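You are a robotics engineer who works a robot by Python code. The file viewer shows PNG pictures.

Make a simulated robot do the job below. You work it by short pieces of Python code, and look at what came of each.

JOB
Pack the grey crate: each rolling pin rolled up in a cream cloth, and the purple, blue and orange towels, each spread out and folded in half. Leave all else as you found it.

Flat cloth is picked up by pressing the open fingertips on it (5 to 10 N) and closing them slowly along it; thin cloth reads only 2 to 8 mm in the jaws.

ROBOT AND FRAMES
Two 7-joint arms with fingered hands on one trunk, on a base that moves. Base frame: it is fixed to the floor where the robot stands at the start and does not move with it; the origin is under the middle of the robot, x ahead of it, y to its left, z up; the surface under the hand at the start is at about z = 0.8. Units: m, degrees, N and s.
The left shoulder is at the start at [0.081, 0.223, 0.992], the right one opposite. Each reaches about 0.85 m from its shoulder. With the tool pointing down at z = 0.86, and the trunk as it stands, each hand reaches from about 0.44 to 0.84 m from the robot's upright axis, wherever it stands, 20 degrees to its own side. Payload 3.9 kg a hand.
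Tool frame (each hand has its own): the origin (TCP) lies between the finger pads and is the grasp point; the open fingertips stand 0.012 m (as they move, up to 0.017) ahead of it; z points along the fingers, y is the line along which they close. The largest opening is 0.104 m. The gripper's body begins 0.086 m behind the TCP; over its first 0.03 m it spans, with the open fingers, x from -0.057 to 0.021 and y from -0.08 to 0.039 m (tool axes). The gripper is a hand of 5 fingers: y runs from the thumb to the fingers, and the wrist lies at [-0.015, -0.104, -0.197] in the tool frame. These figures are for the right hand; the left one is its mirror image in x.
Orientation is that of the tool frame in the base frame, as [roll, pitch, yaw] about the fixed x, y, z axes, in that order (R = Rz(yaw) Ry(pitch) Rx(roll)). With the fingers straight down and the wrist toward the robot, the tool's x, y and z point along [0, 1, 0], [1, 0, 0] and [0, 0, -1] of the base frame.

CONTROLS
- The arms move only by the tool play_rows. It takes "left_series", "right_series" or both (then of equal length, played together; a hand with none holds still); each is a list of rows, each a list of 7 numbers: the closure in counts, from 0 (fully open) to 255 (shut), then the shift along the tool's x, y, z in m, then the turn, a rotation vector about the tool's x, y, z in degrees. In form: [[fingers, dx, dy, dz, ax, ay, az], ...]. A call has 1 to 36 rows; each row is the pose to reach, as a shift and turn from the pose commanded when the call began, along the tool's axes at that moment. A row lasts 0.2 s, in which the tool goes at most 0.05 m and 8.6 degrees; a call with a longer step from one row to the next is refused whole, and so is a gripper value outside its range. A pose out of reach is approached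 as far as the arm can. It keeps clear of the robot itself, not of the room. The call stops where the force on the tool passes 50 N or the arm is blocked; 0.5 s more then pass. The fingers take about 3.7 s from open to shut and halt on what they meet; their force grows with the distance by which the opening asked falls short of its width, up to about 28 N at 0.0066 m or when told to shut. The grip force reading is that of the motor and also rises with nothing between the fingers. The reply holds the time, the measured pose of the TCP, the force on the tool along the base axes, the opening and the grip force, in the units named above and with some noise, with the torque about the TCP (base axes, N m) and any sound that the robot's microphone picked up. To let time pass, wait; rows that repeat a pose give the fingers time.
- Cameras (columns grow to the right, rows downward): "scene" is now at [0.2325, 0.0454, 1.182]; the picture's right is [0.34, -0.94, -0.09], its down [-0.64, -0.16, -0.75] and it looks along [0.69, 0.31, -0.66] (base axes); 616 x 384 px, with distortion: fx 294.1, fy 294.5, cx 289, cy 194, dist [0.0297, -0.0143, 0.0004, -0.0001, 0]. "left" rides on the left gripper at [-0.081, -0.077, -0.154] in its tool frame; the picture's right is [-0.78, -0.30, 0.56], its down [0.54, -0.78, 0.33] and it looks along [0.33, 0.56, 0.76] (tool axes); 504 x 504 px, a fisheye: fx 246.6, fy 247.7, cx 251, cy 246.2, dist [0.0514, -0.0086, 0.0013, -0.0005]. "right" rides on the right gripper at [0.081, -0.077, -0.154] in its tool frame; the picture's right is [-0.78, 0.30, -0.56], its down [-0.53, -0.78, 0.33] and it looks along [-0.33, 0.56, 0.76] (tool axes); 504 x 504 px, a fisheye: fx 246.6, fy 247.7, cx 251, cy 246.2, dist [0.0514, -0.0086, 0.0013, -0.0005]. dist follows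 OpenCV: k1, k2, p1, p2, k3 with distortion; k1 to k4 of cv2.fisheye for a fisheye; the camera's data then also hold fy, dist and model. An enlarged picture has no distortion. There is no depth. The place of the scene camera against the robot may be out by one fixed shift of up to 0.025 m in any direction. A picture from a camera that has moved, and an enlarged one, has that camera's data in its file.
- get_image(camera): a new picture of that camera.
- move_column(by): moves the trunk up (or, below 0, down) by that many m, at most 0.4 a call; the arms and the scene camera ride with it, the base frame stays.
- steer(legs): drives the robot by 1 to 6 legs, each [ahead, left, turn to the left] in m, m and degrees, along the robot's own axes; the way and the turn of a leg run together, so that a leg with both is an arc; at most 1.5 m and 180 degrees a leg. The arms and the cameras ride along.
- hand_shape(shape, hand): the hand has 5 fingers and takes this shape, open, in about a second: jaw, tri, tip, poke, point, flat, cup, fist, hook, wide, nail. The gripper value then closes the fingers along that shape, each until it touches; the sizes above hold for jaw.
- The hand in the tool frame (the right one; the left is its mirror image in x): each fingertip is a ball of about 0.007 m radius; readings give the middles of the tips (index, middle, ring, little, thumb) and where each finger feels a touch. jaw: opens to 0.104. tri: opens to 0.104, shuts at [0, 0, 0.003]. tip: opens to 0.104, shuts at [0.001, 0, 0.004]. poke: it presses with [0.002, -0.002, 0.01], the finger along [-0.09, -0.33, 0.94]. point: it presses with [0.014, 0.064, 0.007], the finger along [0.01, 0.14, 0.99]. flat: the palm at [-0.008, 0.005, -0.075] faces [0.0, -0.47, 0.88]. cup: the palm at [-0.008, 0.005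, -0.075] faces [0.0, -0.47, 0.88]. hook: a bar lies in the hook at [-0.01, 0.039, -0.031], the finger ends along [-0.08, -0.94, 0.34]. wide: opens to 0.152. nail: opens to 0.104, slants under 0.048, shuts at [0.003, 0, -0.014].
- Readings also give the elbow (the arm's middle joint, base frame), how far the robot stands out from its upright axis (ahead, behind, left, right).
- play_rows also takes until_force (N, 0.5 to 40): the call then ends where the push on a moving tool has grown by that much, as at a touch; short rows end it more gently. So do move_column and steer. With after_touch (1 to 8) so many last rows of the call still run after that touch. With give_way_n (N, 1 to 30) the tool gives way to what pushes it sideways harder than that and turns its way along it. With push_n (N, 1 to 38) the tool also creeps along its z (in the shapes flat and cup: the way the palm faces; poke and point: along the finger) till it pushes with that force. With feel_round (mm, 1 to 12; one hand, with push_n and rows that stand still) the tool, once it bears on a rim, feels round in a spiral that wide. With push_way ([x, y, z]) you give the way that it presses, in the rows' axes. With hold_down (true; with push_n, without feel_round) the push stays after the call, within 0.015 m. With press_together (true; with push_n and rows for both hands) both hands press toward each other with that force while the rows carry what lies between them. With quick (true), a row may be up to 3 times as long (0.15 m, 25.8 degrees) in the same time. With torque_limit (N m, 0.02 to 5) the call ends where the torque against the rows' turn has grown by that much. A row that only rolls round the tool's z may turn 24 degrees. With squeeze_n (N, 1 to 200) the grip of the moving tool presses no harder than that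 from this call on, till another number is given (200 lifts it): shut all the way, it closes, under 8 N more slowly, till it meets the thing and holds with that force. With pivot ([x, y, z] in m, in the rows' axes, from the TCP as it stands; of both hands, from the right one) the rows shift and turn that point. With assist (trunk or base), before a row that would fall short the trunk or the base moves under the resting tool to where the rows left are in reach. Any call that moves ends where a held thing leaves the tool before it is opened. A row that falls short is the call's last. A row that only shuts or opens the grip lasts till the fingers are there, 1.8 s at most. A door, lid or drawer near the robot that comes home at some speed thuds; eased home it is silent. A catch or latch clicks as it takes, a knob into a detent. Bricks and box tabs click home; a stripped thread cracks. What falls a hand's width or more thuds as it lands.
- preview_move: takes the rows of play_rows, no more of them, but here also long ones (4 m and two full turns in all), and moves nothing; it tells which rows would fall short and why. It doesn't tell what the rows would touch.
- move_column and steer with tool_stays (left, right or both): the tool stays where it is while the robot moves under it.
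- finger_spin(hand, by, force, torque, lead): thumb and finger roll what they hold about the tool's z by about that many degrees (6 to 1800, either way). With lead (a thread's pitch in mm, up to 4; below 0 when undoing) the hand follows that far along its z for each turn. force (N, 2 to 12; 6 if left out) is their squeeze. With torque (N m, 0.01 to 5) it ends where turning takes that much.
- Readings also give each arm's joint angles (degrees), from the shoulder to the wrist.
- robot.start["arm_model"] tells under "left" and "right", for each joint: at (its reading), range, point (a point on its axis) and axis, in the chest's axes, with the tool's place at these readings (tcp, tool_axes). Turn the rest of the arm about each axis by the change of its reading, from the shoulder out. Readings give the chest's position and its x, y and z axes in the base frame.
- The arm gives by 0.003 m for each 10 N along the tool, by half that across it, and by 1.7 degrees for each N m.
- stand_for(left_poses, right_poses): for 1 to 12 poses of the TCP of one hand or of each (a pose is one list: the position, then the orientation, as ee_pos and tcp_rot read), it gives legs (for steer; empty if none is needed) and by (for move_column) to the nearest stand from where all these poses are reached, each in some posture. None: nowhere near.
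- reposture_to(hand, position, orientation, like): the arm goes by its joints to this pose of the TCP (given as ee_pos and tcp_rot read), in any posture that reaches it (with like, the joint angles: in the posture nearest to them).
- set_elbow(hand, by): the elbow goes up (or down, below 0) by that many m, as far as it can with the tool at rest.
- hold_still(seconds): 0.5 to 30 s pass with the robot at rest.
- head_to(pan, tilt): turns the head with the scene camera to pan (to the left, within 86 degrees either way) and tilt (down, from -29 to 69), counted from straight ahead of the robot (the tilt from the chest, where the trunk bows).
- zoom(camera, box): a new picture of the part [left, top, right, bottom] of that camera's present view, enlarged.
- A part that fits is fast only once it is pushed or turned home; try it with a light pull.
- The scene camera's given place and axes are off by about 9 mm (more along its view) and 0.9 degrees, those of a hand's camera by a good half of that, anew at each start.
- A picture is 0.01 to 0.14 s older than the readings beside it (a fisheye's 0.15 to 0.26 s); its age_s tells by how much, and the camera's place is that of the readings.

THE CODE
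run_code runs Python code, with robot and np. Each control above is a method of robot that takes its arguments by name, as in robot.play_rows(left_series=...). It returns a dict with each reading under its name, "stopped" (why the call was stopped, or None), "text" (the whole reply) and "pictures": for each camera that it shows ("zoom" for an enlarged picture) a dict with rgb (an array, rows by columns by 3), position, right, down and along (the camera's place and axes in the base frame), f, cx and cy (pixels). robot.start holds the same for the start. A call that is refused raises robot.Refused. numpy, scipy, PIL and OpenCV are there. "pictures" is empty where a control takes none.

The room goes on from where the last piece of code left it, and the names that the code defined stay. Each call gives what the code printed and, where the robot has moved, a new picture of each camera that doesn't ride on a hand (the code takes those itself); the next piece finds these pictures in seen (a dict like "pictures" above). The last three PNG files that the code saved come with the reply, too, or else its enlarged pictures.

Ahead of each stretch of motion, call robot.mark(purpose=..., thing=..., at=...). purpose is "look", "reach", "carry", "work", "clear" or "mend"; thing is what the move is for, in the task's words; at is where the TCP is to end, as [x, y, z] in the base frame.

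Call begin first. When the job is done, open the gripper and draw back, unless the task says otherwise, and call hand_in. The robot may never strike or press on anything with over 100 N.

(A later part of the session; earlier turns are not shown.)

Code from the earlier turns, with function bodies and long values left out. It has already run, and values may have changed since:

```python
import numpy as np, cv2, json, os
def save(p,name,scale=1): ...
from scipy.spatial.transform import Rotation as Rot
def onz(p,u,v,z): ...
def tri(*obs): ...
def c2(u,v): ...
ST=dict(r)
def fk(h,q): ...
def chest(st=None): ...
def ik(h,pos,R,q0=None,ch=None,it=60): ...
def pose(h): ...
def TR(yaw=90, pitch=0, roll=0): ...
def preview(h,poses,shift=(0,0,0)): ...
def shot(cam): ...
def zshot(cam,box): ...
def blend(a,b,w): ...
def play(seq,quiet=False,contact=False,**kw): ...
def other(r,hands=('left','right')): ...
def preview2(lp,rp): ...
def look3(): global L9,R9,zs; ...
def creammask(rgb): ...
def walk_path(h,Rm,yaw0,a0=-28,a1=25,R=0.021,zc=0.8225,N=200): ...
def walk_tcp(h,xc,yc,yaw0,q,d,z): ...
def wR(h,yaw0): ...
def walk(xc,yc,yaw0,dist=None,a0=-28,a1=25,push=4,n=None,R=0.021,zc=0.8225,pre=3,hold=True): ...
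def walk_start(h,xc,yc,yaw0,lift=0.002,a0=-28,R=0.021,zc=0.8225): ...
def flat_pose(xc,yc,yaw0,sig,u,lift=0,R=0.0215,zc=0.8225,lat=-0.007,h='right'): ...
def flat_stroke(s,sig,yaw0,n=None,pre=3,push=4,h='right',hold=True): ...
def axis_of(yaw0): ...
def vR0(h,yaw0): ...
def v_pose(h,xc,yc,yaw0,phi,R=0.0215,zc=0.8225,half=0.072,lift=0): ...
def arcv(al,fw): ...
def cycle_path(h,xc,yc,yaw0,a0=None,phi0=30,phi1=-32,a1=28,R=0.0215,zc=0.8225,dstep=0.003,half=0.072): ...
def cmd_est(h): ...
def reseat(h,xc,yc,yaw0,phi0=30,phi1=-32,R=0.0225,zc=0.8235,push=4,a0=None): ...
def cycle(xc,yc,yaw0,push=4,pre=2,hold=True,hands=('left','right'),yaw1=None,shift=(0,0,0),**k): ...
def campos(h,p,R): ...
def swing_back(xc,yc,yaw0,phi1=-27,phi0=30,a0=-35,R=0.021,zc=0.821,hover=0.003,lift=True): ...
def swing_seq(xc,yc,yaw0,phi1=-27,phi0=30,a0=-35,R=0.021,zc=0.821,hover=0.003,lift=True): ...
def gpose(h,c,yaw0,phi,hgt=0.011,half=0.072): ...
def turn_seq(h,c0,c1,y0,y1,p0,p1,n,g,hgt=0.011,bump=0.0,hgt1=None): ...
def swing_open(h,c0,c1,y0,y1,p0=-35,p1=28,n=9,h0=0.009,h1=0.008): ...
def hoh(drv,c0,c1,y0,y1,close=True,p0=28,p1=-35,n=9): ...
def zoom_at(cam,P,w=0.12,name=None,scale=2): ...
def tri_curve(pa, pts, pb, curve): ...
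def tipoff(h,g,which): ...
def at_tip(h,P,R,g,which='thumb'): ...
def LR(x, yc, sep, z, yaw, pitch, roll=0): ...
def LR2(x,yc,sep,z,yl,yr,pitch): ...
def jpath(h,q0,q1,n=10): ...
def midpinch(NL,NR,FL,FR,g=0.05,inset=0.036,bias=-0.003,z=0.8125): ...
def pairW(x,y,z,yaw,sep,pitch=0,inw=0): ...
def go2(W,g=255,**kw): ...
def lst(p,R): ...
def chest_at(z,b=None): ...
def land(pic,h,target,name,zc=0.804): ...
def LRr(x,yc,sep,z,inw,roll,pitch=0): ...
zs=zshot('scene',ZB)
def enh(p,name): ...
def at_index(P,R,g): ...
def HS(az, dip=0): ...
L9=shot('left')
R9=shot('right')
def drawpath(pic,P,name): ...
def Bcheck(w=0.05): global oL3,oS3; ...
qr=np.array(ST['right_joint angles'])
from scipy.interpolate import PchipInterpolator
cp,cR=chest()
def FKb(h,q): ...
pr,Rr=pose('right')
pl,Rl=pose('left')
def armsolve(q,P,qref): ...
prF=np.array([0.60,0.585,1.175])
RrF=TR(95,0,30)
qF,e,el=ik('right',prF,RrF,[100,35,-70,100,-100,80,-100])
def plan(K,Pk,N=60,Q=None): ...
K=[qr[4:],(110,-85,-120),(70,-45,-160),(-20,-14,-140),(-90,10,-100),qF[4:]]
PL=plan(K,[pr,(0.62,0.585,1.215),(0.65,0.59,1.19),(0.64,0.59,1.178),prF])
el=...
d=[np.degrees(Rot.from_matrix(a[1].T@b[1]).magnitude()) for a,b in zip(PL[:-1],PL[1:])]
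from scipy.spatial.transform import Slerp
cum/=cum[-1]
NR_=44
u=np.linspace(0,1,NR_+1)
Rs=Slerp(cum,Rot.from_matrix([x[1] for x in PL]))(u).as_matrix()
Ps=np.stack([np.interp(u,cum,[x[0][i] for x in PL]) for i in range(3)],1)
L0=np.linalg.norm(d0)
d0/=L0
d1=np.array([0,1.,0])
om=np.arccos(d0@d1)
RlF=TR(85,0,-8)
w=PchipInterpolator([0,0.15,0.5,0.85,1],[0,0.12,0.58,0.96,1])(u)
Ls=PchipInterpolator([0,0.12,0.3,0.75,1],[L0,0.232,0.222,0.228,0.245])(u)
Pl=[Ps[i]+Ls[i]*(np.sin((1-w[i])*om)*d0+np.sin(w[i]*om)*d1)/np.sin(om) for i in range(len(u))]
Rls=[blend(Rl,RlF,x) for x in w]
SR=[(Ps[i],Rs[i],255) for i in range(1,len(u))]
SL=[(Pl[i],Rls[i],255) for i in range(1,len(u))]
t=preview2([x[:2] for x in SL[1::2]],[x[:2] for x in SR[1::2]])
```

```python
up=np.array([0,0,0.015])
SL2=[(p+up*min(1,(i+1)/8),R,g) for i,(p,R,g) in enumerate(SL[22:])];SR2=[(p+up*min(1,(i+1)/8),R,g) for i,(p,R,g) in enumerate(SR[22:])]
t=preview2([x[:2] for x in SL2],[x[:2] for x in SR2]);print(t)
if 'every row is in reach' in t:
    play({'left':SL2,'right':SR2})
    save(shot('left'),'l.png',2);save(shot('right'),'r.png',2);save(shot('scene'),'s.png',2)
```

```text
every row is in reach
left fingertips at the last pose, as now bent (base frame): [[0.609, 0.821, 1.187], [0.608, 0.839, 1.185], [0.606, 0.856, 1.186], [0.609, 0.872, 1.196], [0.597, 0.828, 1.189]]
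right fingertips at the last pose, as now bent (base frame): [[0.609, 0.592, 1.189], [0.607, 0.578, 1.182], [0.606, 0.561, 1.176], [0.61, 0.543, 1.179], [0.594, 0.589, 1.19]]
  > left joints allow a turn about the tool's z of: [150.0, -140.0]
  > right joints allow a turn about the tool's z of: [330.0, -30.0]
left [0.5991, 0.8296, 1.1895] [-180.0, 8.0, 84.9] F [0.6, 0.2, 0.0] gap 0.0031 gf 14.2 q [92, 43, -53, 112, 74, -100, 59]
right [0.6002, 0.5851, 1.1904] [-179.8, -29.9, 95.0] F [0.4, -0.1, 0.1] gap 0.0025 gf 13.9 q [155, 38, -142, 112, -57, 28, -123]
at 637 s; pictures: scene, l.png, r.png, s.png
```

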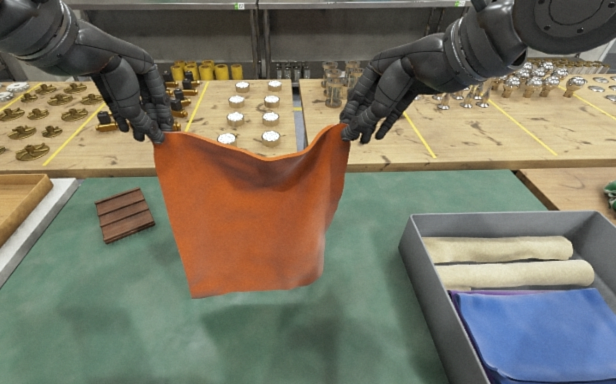

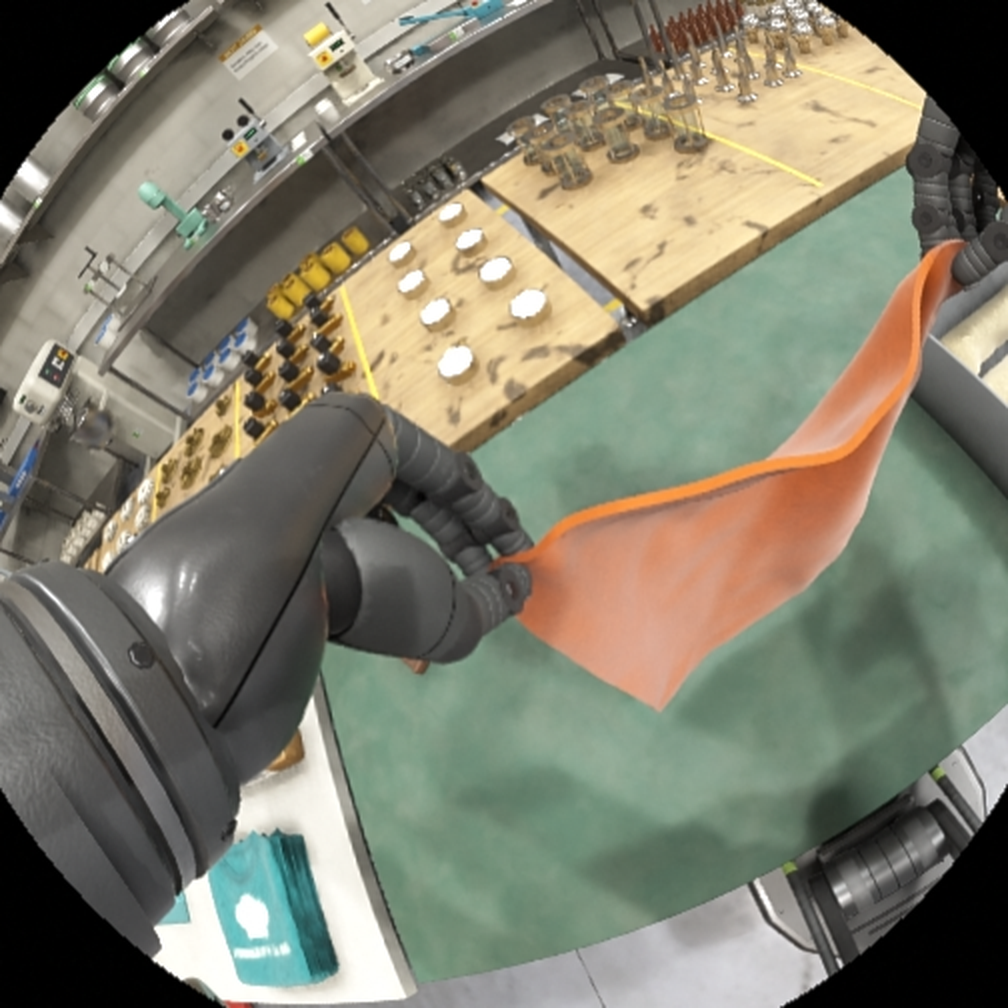

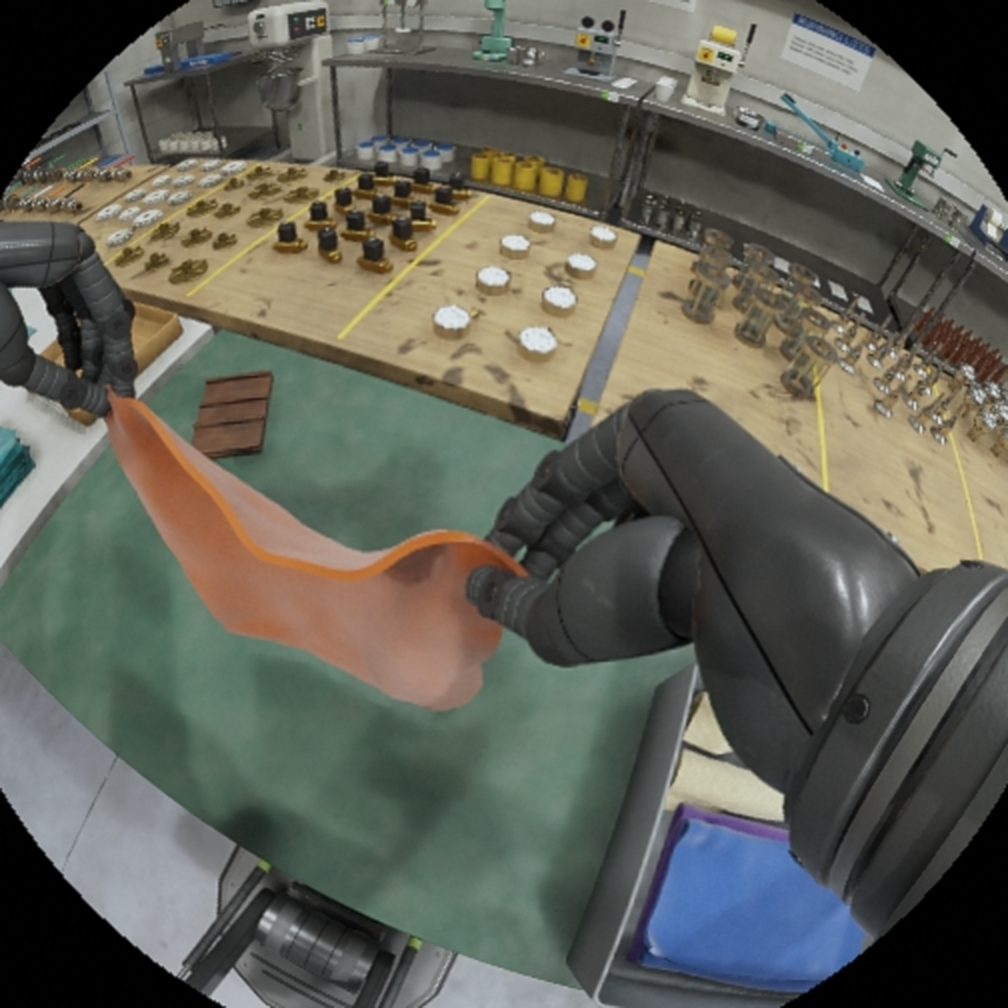

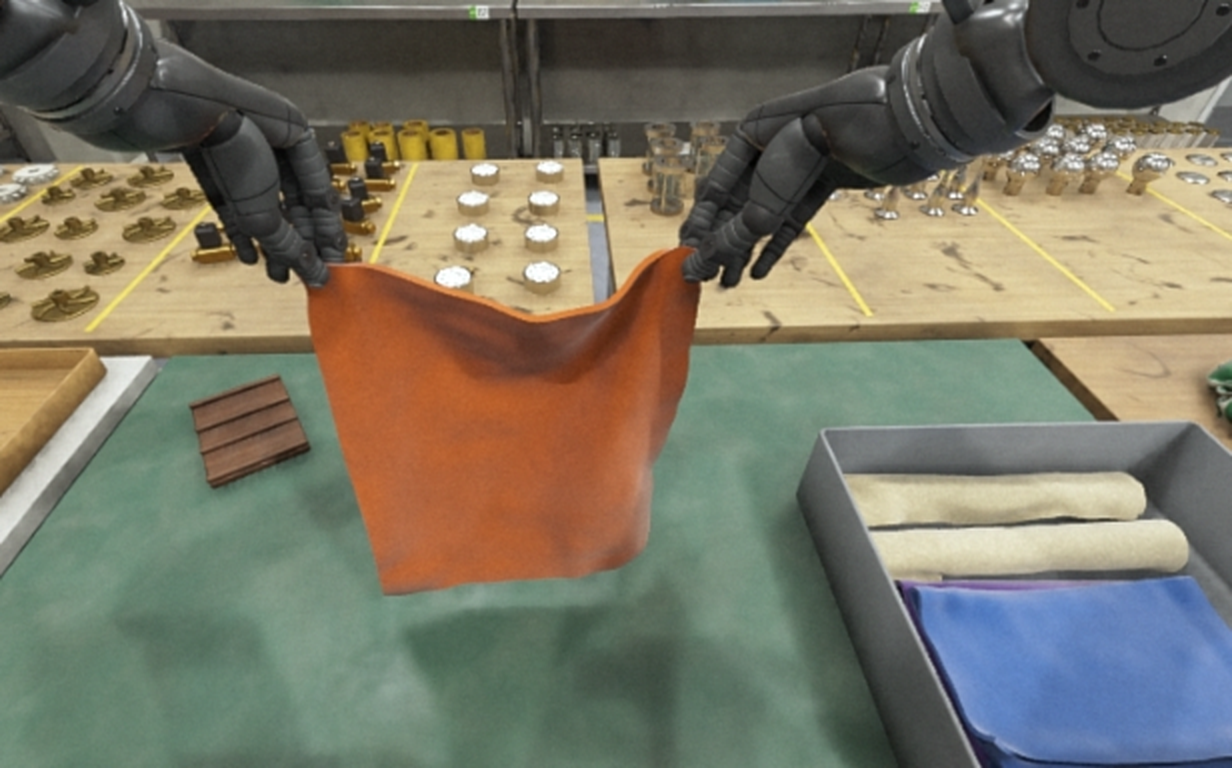

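```python
print(ST['right_elbow'],ST['left_elbow'])
def PO(x,y,z,sep=0.268,pitch=0,yaw=90,rl=0,rr=8):
    t=np.radians(yaw-90);V=np.array([-np.sin(t),np.cos(t),0]);m=np.array([x,y,z])
    return (m+V*sep/2,TR(yaw,pitch,rl)),(m-V*sep/2,TR(yaw,pitch,rr))
W=[PO(0.50,0.70,1.175),PO(0.55,0.70,1.11),PO(0.65,0.70,1.05),PO(0.75,0.70,0.93),PO(0.83,0.70,0.83)]
print(preview2([w[0] for w in W],[w[1] for w in W]))
robot.mark(purpose='work',thing='orange towel: draw it taut and bring it over the table',at=[0.50,0.566,1.175])
go2([(W[0],10)])
print(ST['right_elbow'],ST['left_elbow'])
save(shot('left'),'l.png',2);save(shot('right'),'r.png',2);save(shot('scene'),'s.png',2)
```

```text
[0.287, 0.268, 1.429] [0.412, 1.113, 1.209]
every row is in reach
left fingertips at the last pose, as now bent (base frame): [[0.841, 0.826, 0.826], [0.839, 0.844, 0.827], [0.835, 0.86, 0.83], [0.837, 0.875, 0.842], [0.829, 0.831, 0.829]]
right fingertips at the last pose, as now bent (base frame): [[0.842, 0.572, 0.827], [0.837, 0.556, 0.826], [0.835, 0.539, 0.826], [0.837, 0.522, 0.836], [0.826, 0.572, 0.829]]
  > left joints allow a turn about the tool's z of: [230.0, -130.0]
  > right joints allow a turn about the tool's z of: [310.0, -50.0]
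left [0.4998, 0.8329, 1.1748] [179.9, 0.3, 89.8] F [0.8, 0.1, -0.2] gap 0.0031 gf 13.7 q [111, 48, -70, 131, 85, -102, 80]
right [0.4999, 0.566, 1.1745] [-179.9, -7.9, 90.0] F [0.3, 0.1, 0.1] gap 0.0025 gf 14.3 q [166, 36, -134, 130, -76, 51, -98]
[0.243, 0.276, 1.454] [0.377, 1.136, 1.277]
at 643 s; pictures: scene, l.png, r.png, s.png
```

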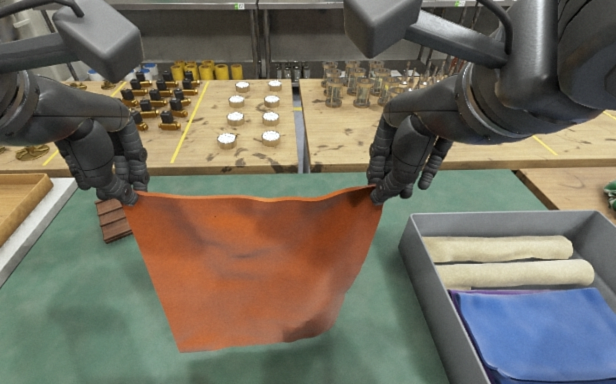

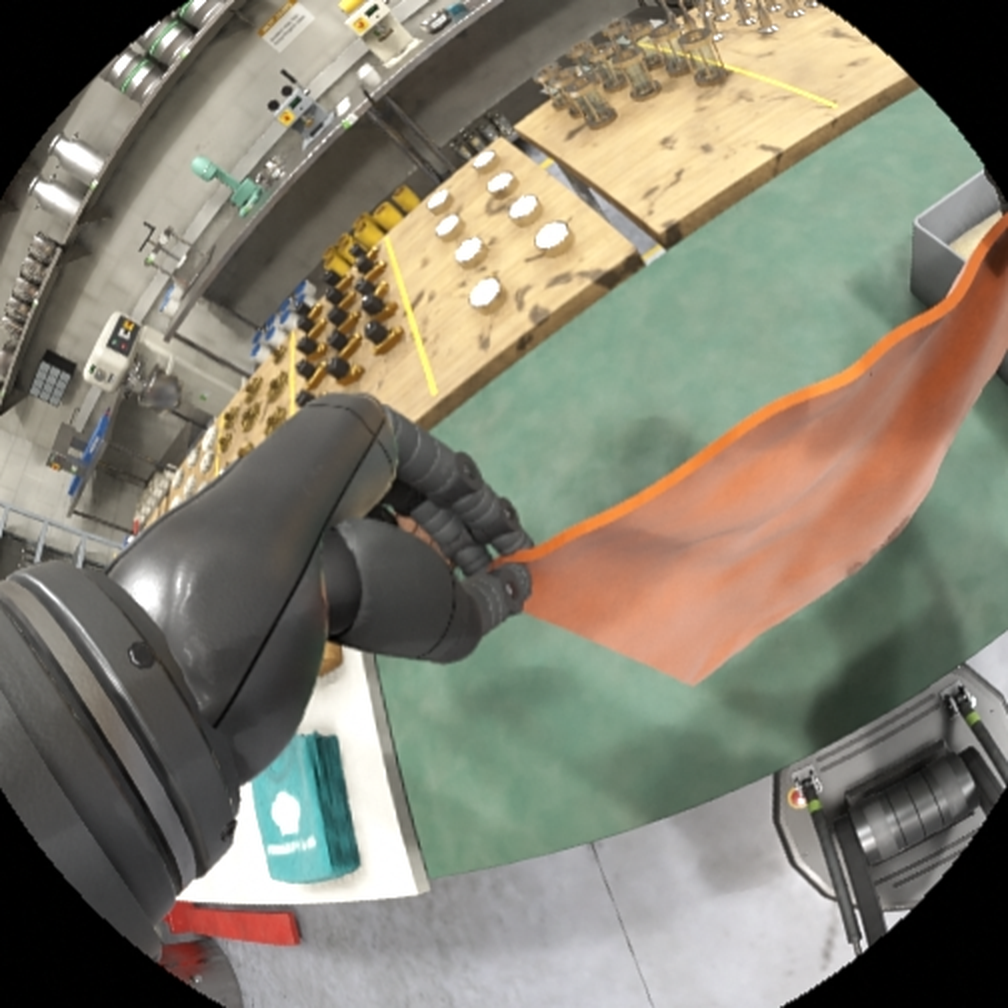

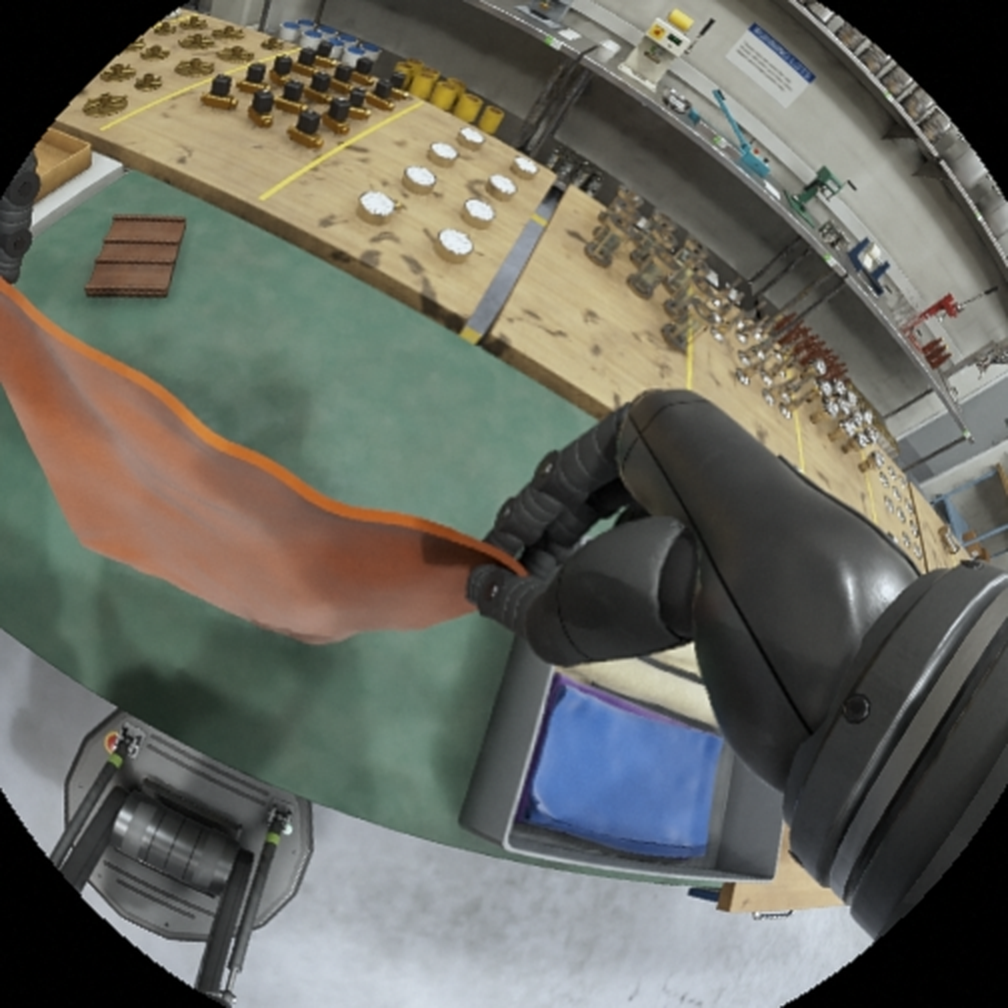

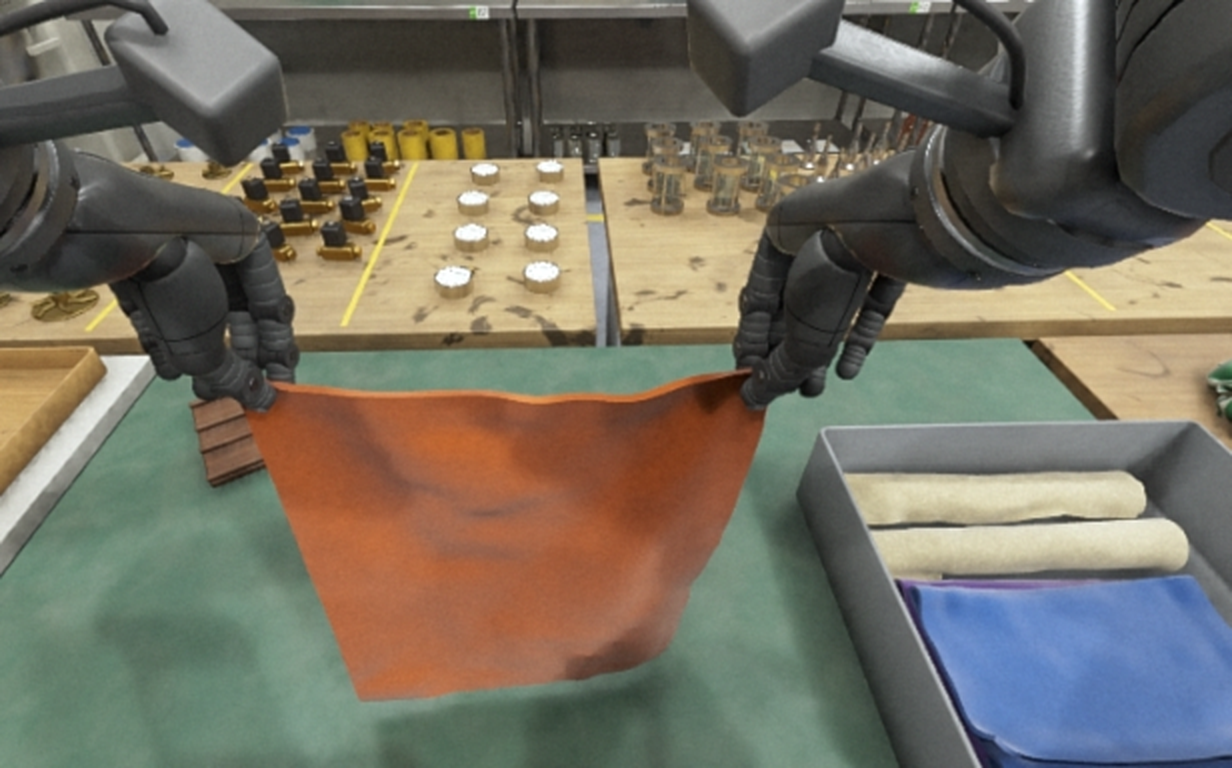

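```python
s0=shot('scene');l0=shot('left');r0=shot('right')
print('BL',tri((s0,*c2(361,700)),(l0,*c2(695,685)),(r0,*c2(84,545))))
bS=zshot('scene',[250,280,370,360]);bR=zshot('right',[110,260,230,380]);bL=zshot('left',[380,200,500,320])
save(bS,'s.png',2);save(bR,'r.png',2);save(bL,'l.png',2)
```

```text
BL (array([0.4702, 0.8493, 0.8554]), [0.0013, 0.0025, 0.0038])
at 644 s; pictures: s.png, r.png, l.png
```

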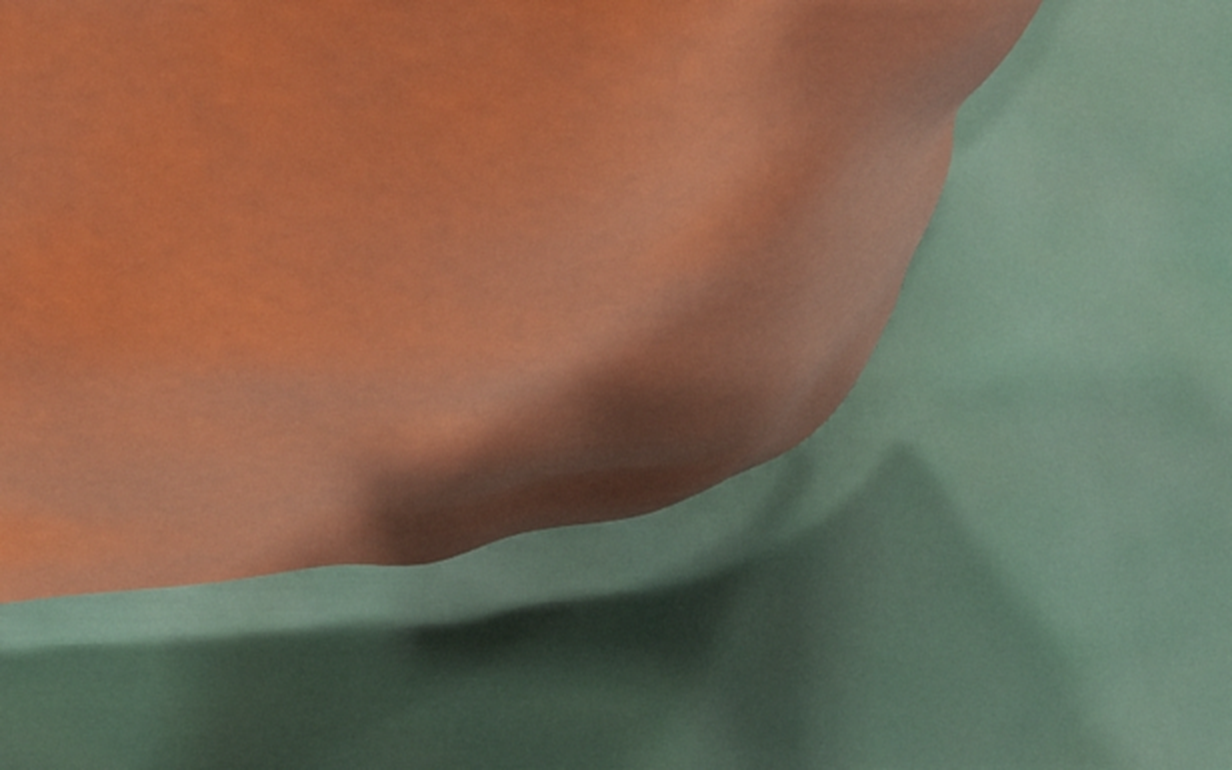

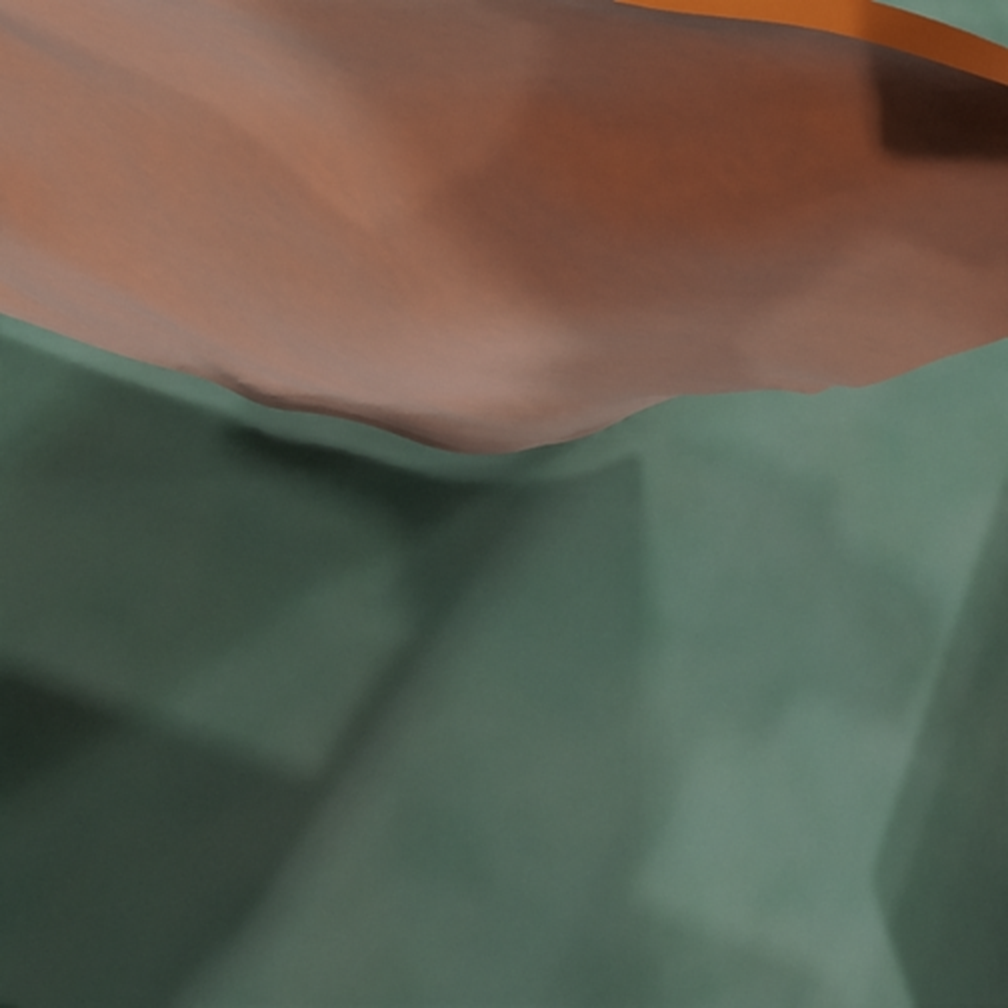

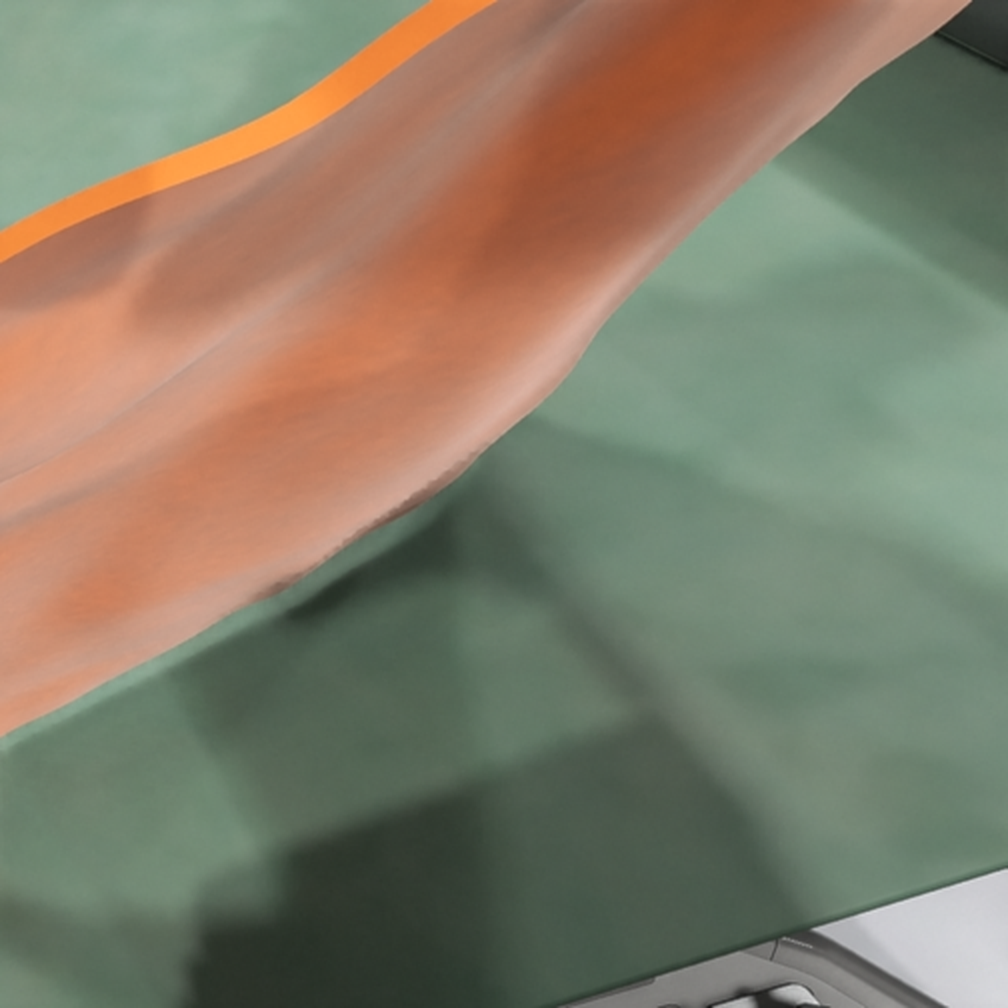

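```python
robot.mark(purpose='work',thing='orange towel: spread it on the table',at=[0.605,0.611,1.105])
go2([(PO(0.503,0.70,1.135,rr=5),3),(PO(0.53,0.715,1.118,rr=4),3),(PO(0.605,0.745,1.105,rr=3),7)])
other(robot.head_to(pan=0,tilt=52),hands=())
print(ST['right_elbow'],ST['left_elbow'])
ZB=[140,90,440,330];look3()
```

```text
> left joints allow a turn about the tool's z of: [210.0, -140.0]
  > right joints allow a turn about the tool's z of: [310.0, -50.0]
left [0.605, 0.8796, 1.1048] [-180.0, -0.2, 90.3] F [0.4, 0.1, 0.0] gap 0.0031 gf 14.2 q [98, 54, -77, 118, 69, -89, 64]
right [0.6055, 0.6119, 1.1046] [179.8, -3.4, 90.0] F [0.4, 0.2, 0.1] gap 0.0025 gf 14.2 q [138, 26, -125, 113, -94, 55, -92]
[0.372, 0.332, 1.409] [0.369, 1.155, 1.225]
at 649 s; pictures: scene, s.png, l.png, r.png
```

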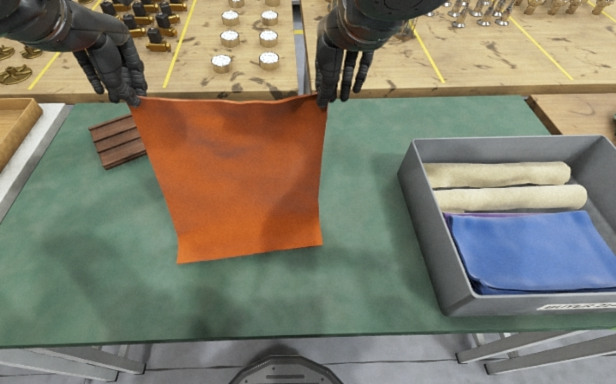

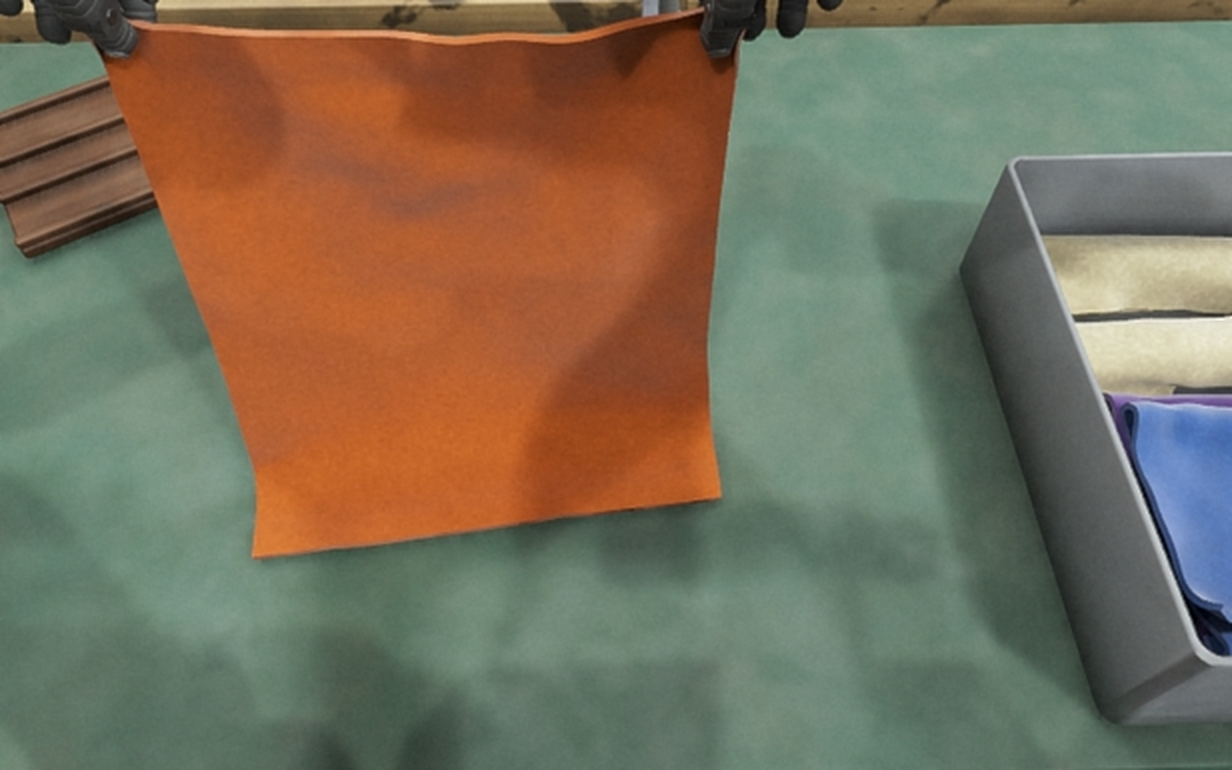

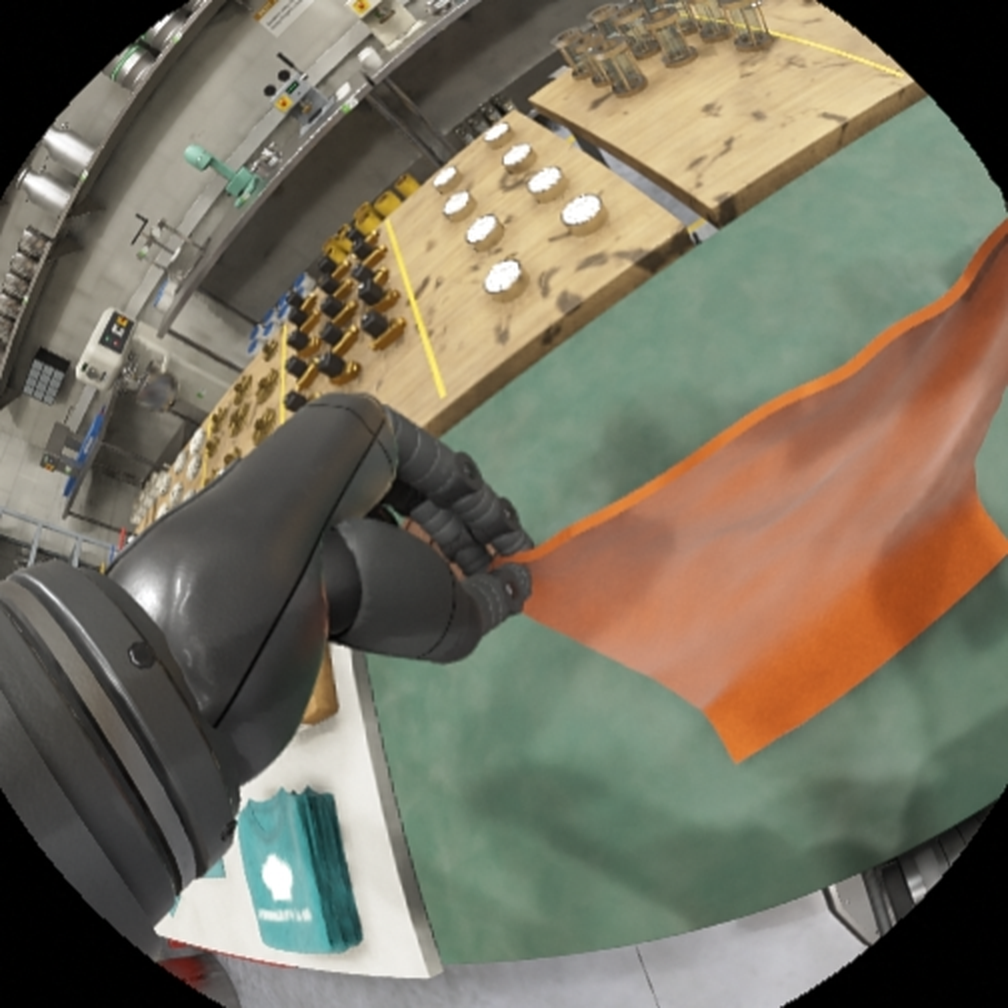

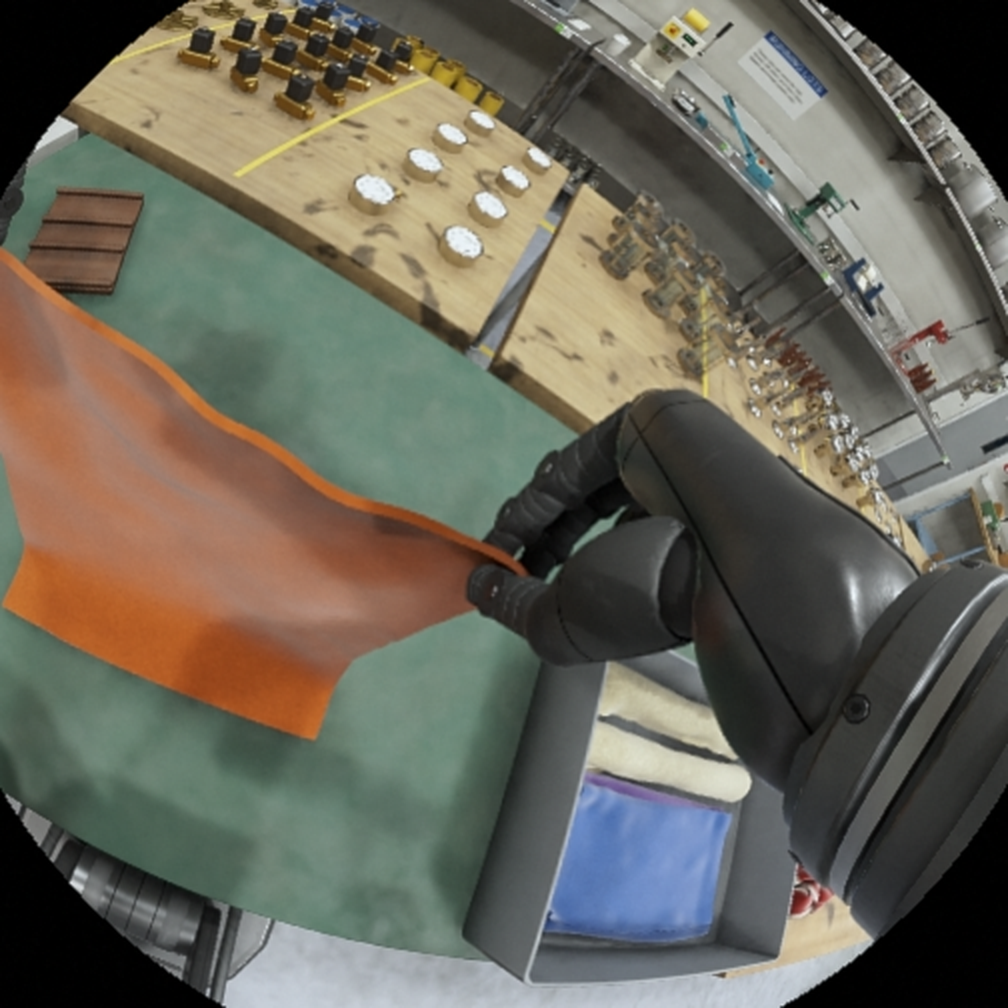

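```python
NL=onz(zs,*c2(253,557),0.804);NR=onz(zs,*c2(721,497),0.804);print(NL,NR,np.linalg.norm(NL-NR))
print(onz(L9,*c2(739,763),0.804),onz(R9,*c2(5,607),0.804),onz(R9,*c2(316,740),0.804))
W=[(PO(0.665,0.752,1.045,yaw=92,rr=2),4),(PO(0.745,0.758,0.95,yaw=93,rr=1),6),(PO(0.808,0.762,0.868,yaw=94,rr=0),5),(PO(0.832,0.764,0.828,yaw=94,rr=0),4)]
print(preview2([w[0][0] for w in W],[w[0][1] for w in W]))
```

```text
[0.49151697 0.8873689  0.804     ] [0.52673869 0.59416453 0.804     ] 0.29531233813014063
[0.49172868 0.88501442 0.804     ] [0.4926628  0.88486197 0.804     ] [0.5279845  0.59315851 0.804     ]
every row is in reach
left fingertips at the last pose, as now bent (base frame): [[0.833, 0.891, 0.824], [0.83, 0.909, 0.825], [0.825, 0.925, 0.828], [0.826, 0.94, 0.84], [0.821, 0.896, 0.827]]
right fingertips at the last pose, as now bent (base frame): [[0.852, 0.637, 0.825], [0.848, 0.62, 0.826], [0.848, 0.602, 0.829], [0.851, 0.587, 0.841], [0.836, 0.635, 0.827]]
at 649 s; pictures: scene
```

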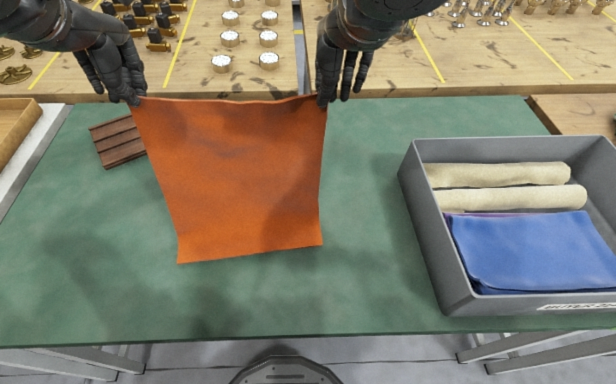

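```python
W=[(PO(0.667,0.757,1.043,yaw=93,rr=2),4),(PO(0.747,0.768,0.95,yaw=95,rr=1),6),(PO(0.810,0.776,0.868,yaw=96,rr=0,pitch=-3),5),(PO(0.835,0.779,0.828,yaw=96.5,rr=0,pitch=-5),4)]
t=preview2([w[0][0] for w in W],[w[0][1] for w in W]);print(t)
if 'every row is in reach' in t:
    robot.mark(purpose='work',thing='orange towel: spread it on the table',at=[float(v) for v in W[-1][0][1][0]])
    go2(W)
    print(ST['right_elbow'],ST['left_elbow'])
    ZB=[120,70,400,290];look3()
```

```text
right hand would fall short: row 4 (row 4: the arm is stretched; short by 0.021 m and 1.0 degrees; the last pose is in reach with the trunk moved by -0.15 m; with assist the robot looks for a place from which the rows are in reach)
left fingertips at the last pose, as now bent (base frame): [[0.831, 0.906, 0.823], [0.827, 0.924, 0.825], [0.821, 0.939, 0.828], [0.822, 0.955, 0.84], [0.818, 0.91, 0.827]]
right fingertips at the last pose, as now bent (base frame): [[0.86, 0.653, 0.824], [0.857, 0.636, 0.826], [0.858, 0.618, 0.829], [0.862, 0.604, 0.84], [0.845, 0.65, 0.827]]
at 649 s; pictures: scene
```

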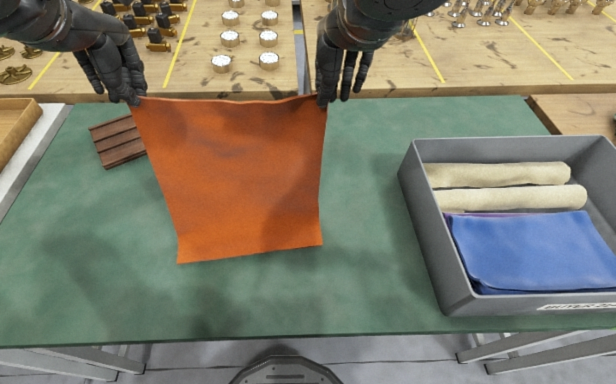

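```python
W=[(PO(0.667,0.757,1.043,yaw=93,rr=2),4),(PO(0.747,0.767,0.95,yaw=95,rr=2),6),(PO(0.809,0.774,0.868,yaw=95.5,rr=2,pitch=0),5),(PO(0.833,0.776,0.829,yaw=96,rr=2,pitch=1),4)]
t=preview2([w[0][0] for w in W],[w[0][1] for w in W]);print(t)
if 'every row is in reach' in t:
    robot.mark(purpose='work',thing='orange towel: spread it on the table',at=[float(v) for v in W[-1][0][1][0]])
    go2(W)
    print(ST['right_elbow'],ST['left_elbow'])
    ZB=[120,70,400,290];look3()
```

```text
every row is in reach
left fingertips at the last pose, as now bent (base frame): [[0.83, 0.903, 0.825], [0.826, 0.921, 0.826], [0.821, 0.937, 0.829], [0.821, 0.952, 0.841], [0.818, 0.907, 0.828]]
right fingertips at the last pose, as now bent (base frame): [[0.858, 0.65, 0.826], [0.854, 0.633, 0.827], [0.854, 0.615, 0.829], [0.858, 0.6, 0.841], [0.842, 0.647, 0.828]]
  > left joints allow a turn about the tool's z of: [50.0, -60.0]
  > right joints allow a turn about the tool's z of: [10.0, -10.0]
left [0.8194, 0.9085, 0.8285] [179.0, 0.1, 96.1] F [0.5, 0.1, 0.3] gap 0.0031 gf 13.5 q [73, 28, -87, 56, 50, -48, 50]
right [0.8494, 0.6433, 0.8286] [178.9, -1.8, 96.1] F [0.3, 0.2, 0.6] gap 0.0025 gf 14.2 q [78, -6, -111, 19, -92, 36, -150]
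   off right [ 0.0024  0.0006 -0.0004]
[0.471, 0.508, 1.117] [0.443, 1.039, 1.102]
at 653 s; pictures: scene, s.png, l.png, r.png
```

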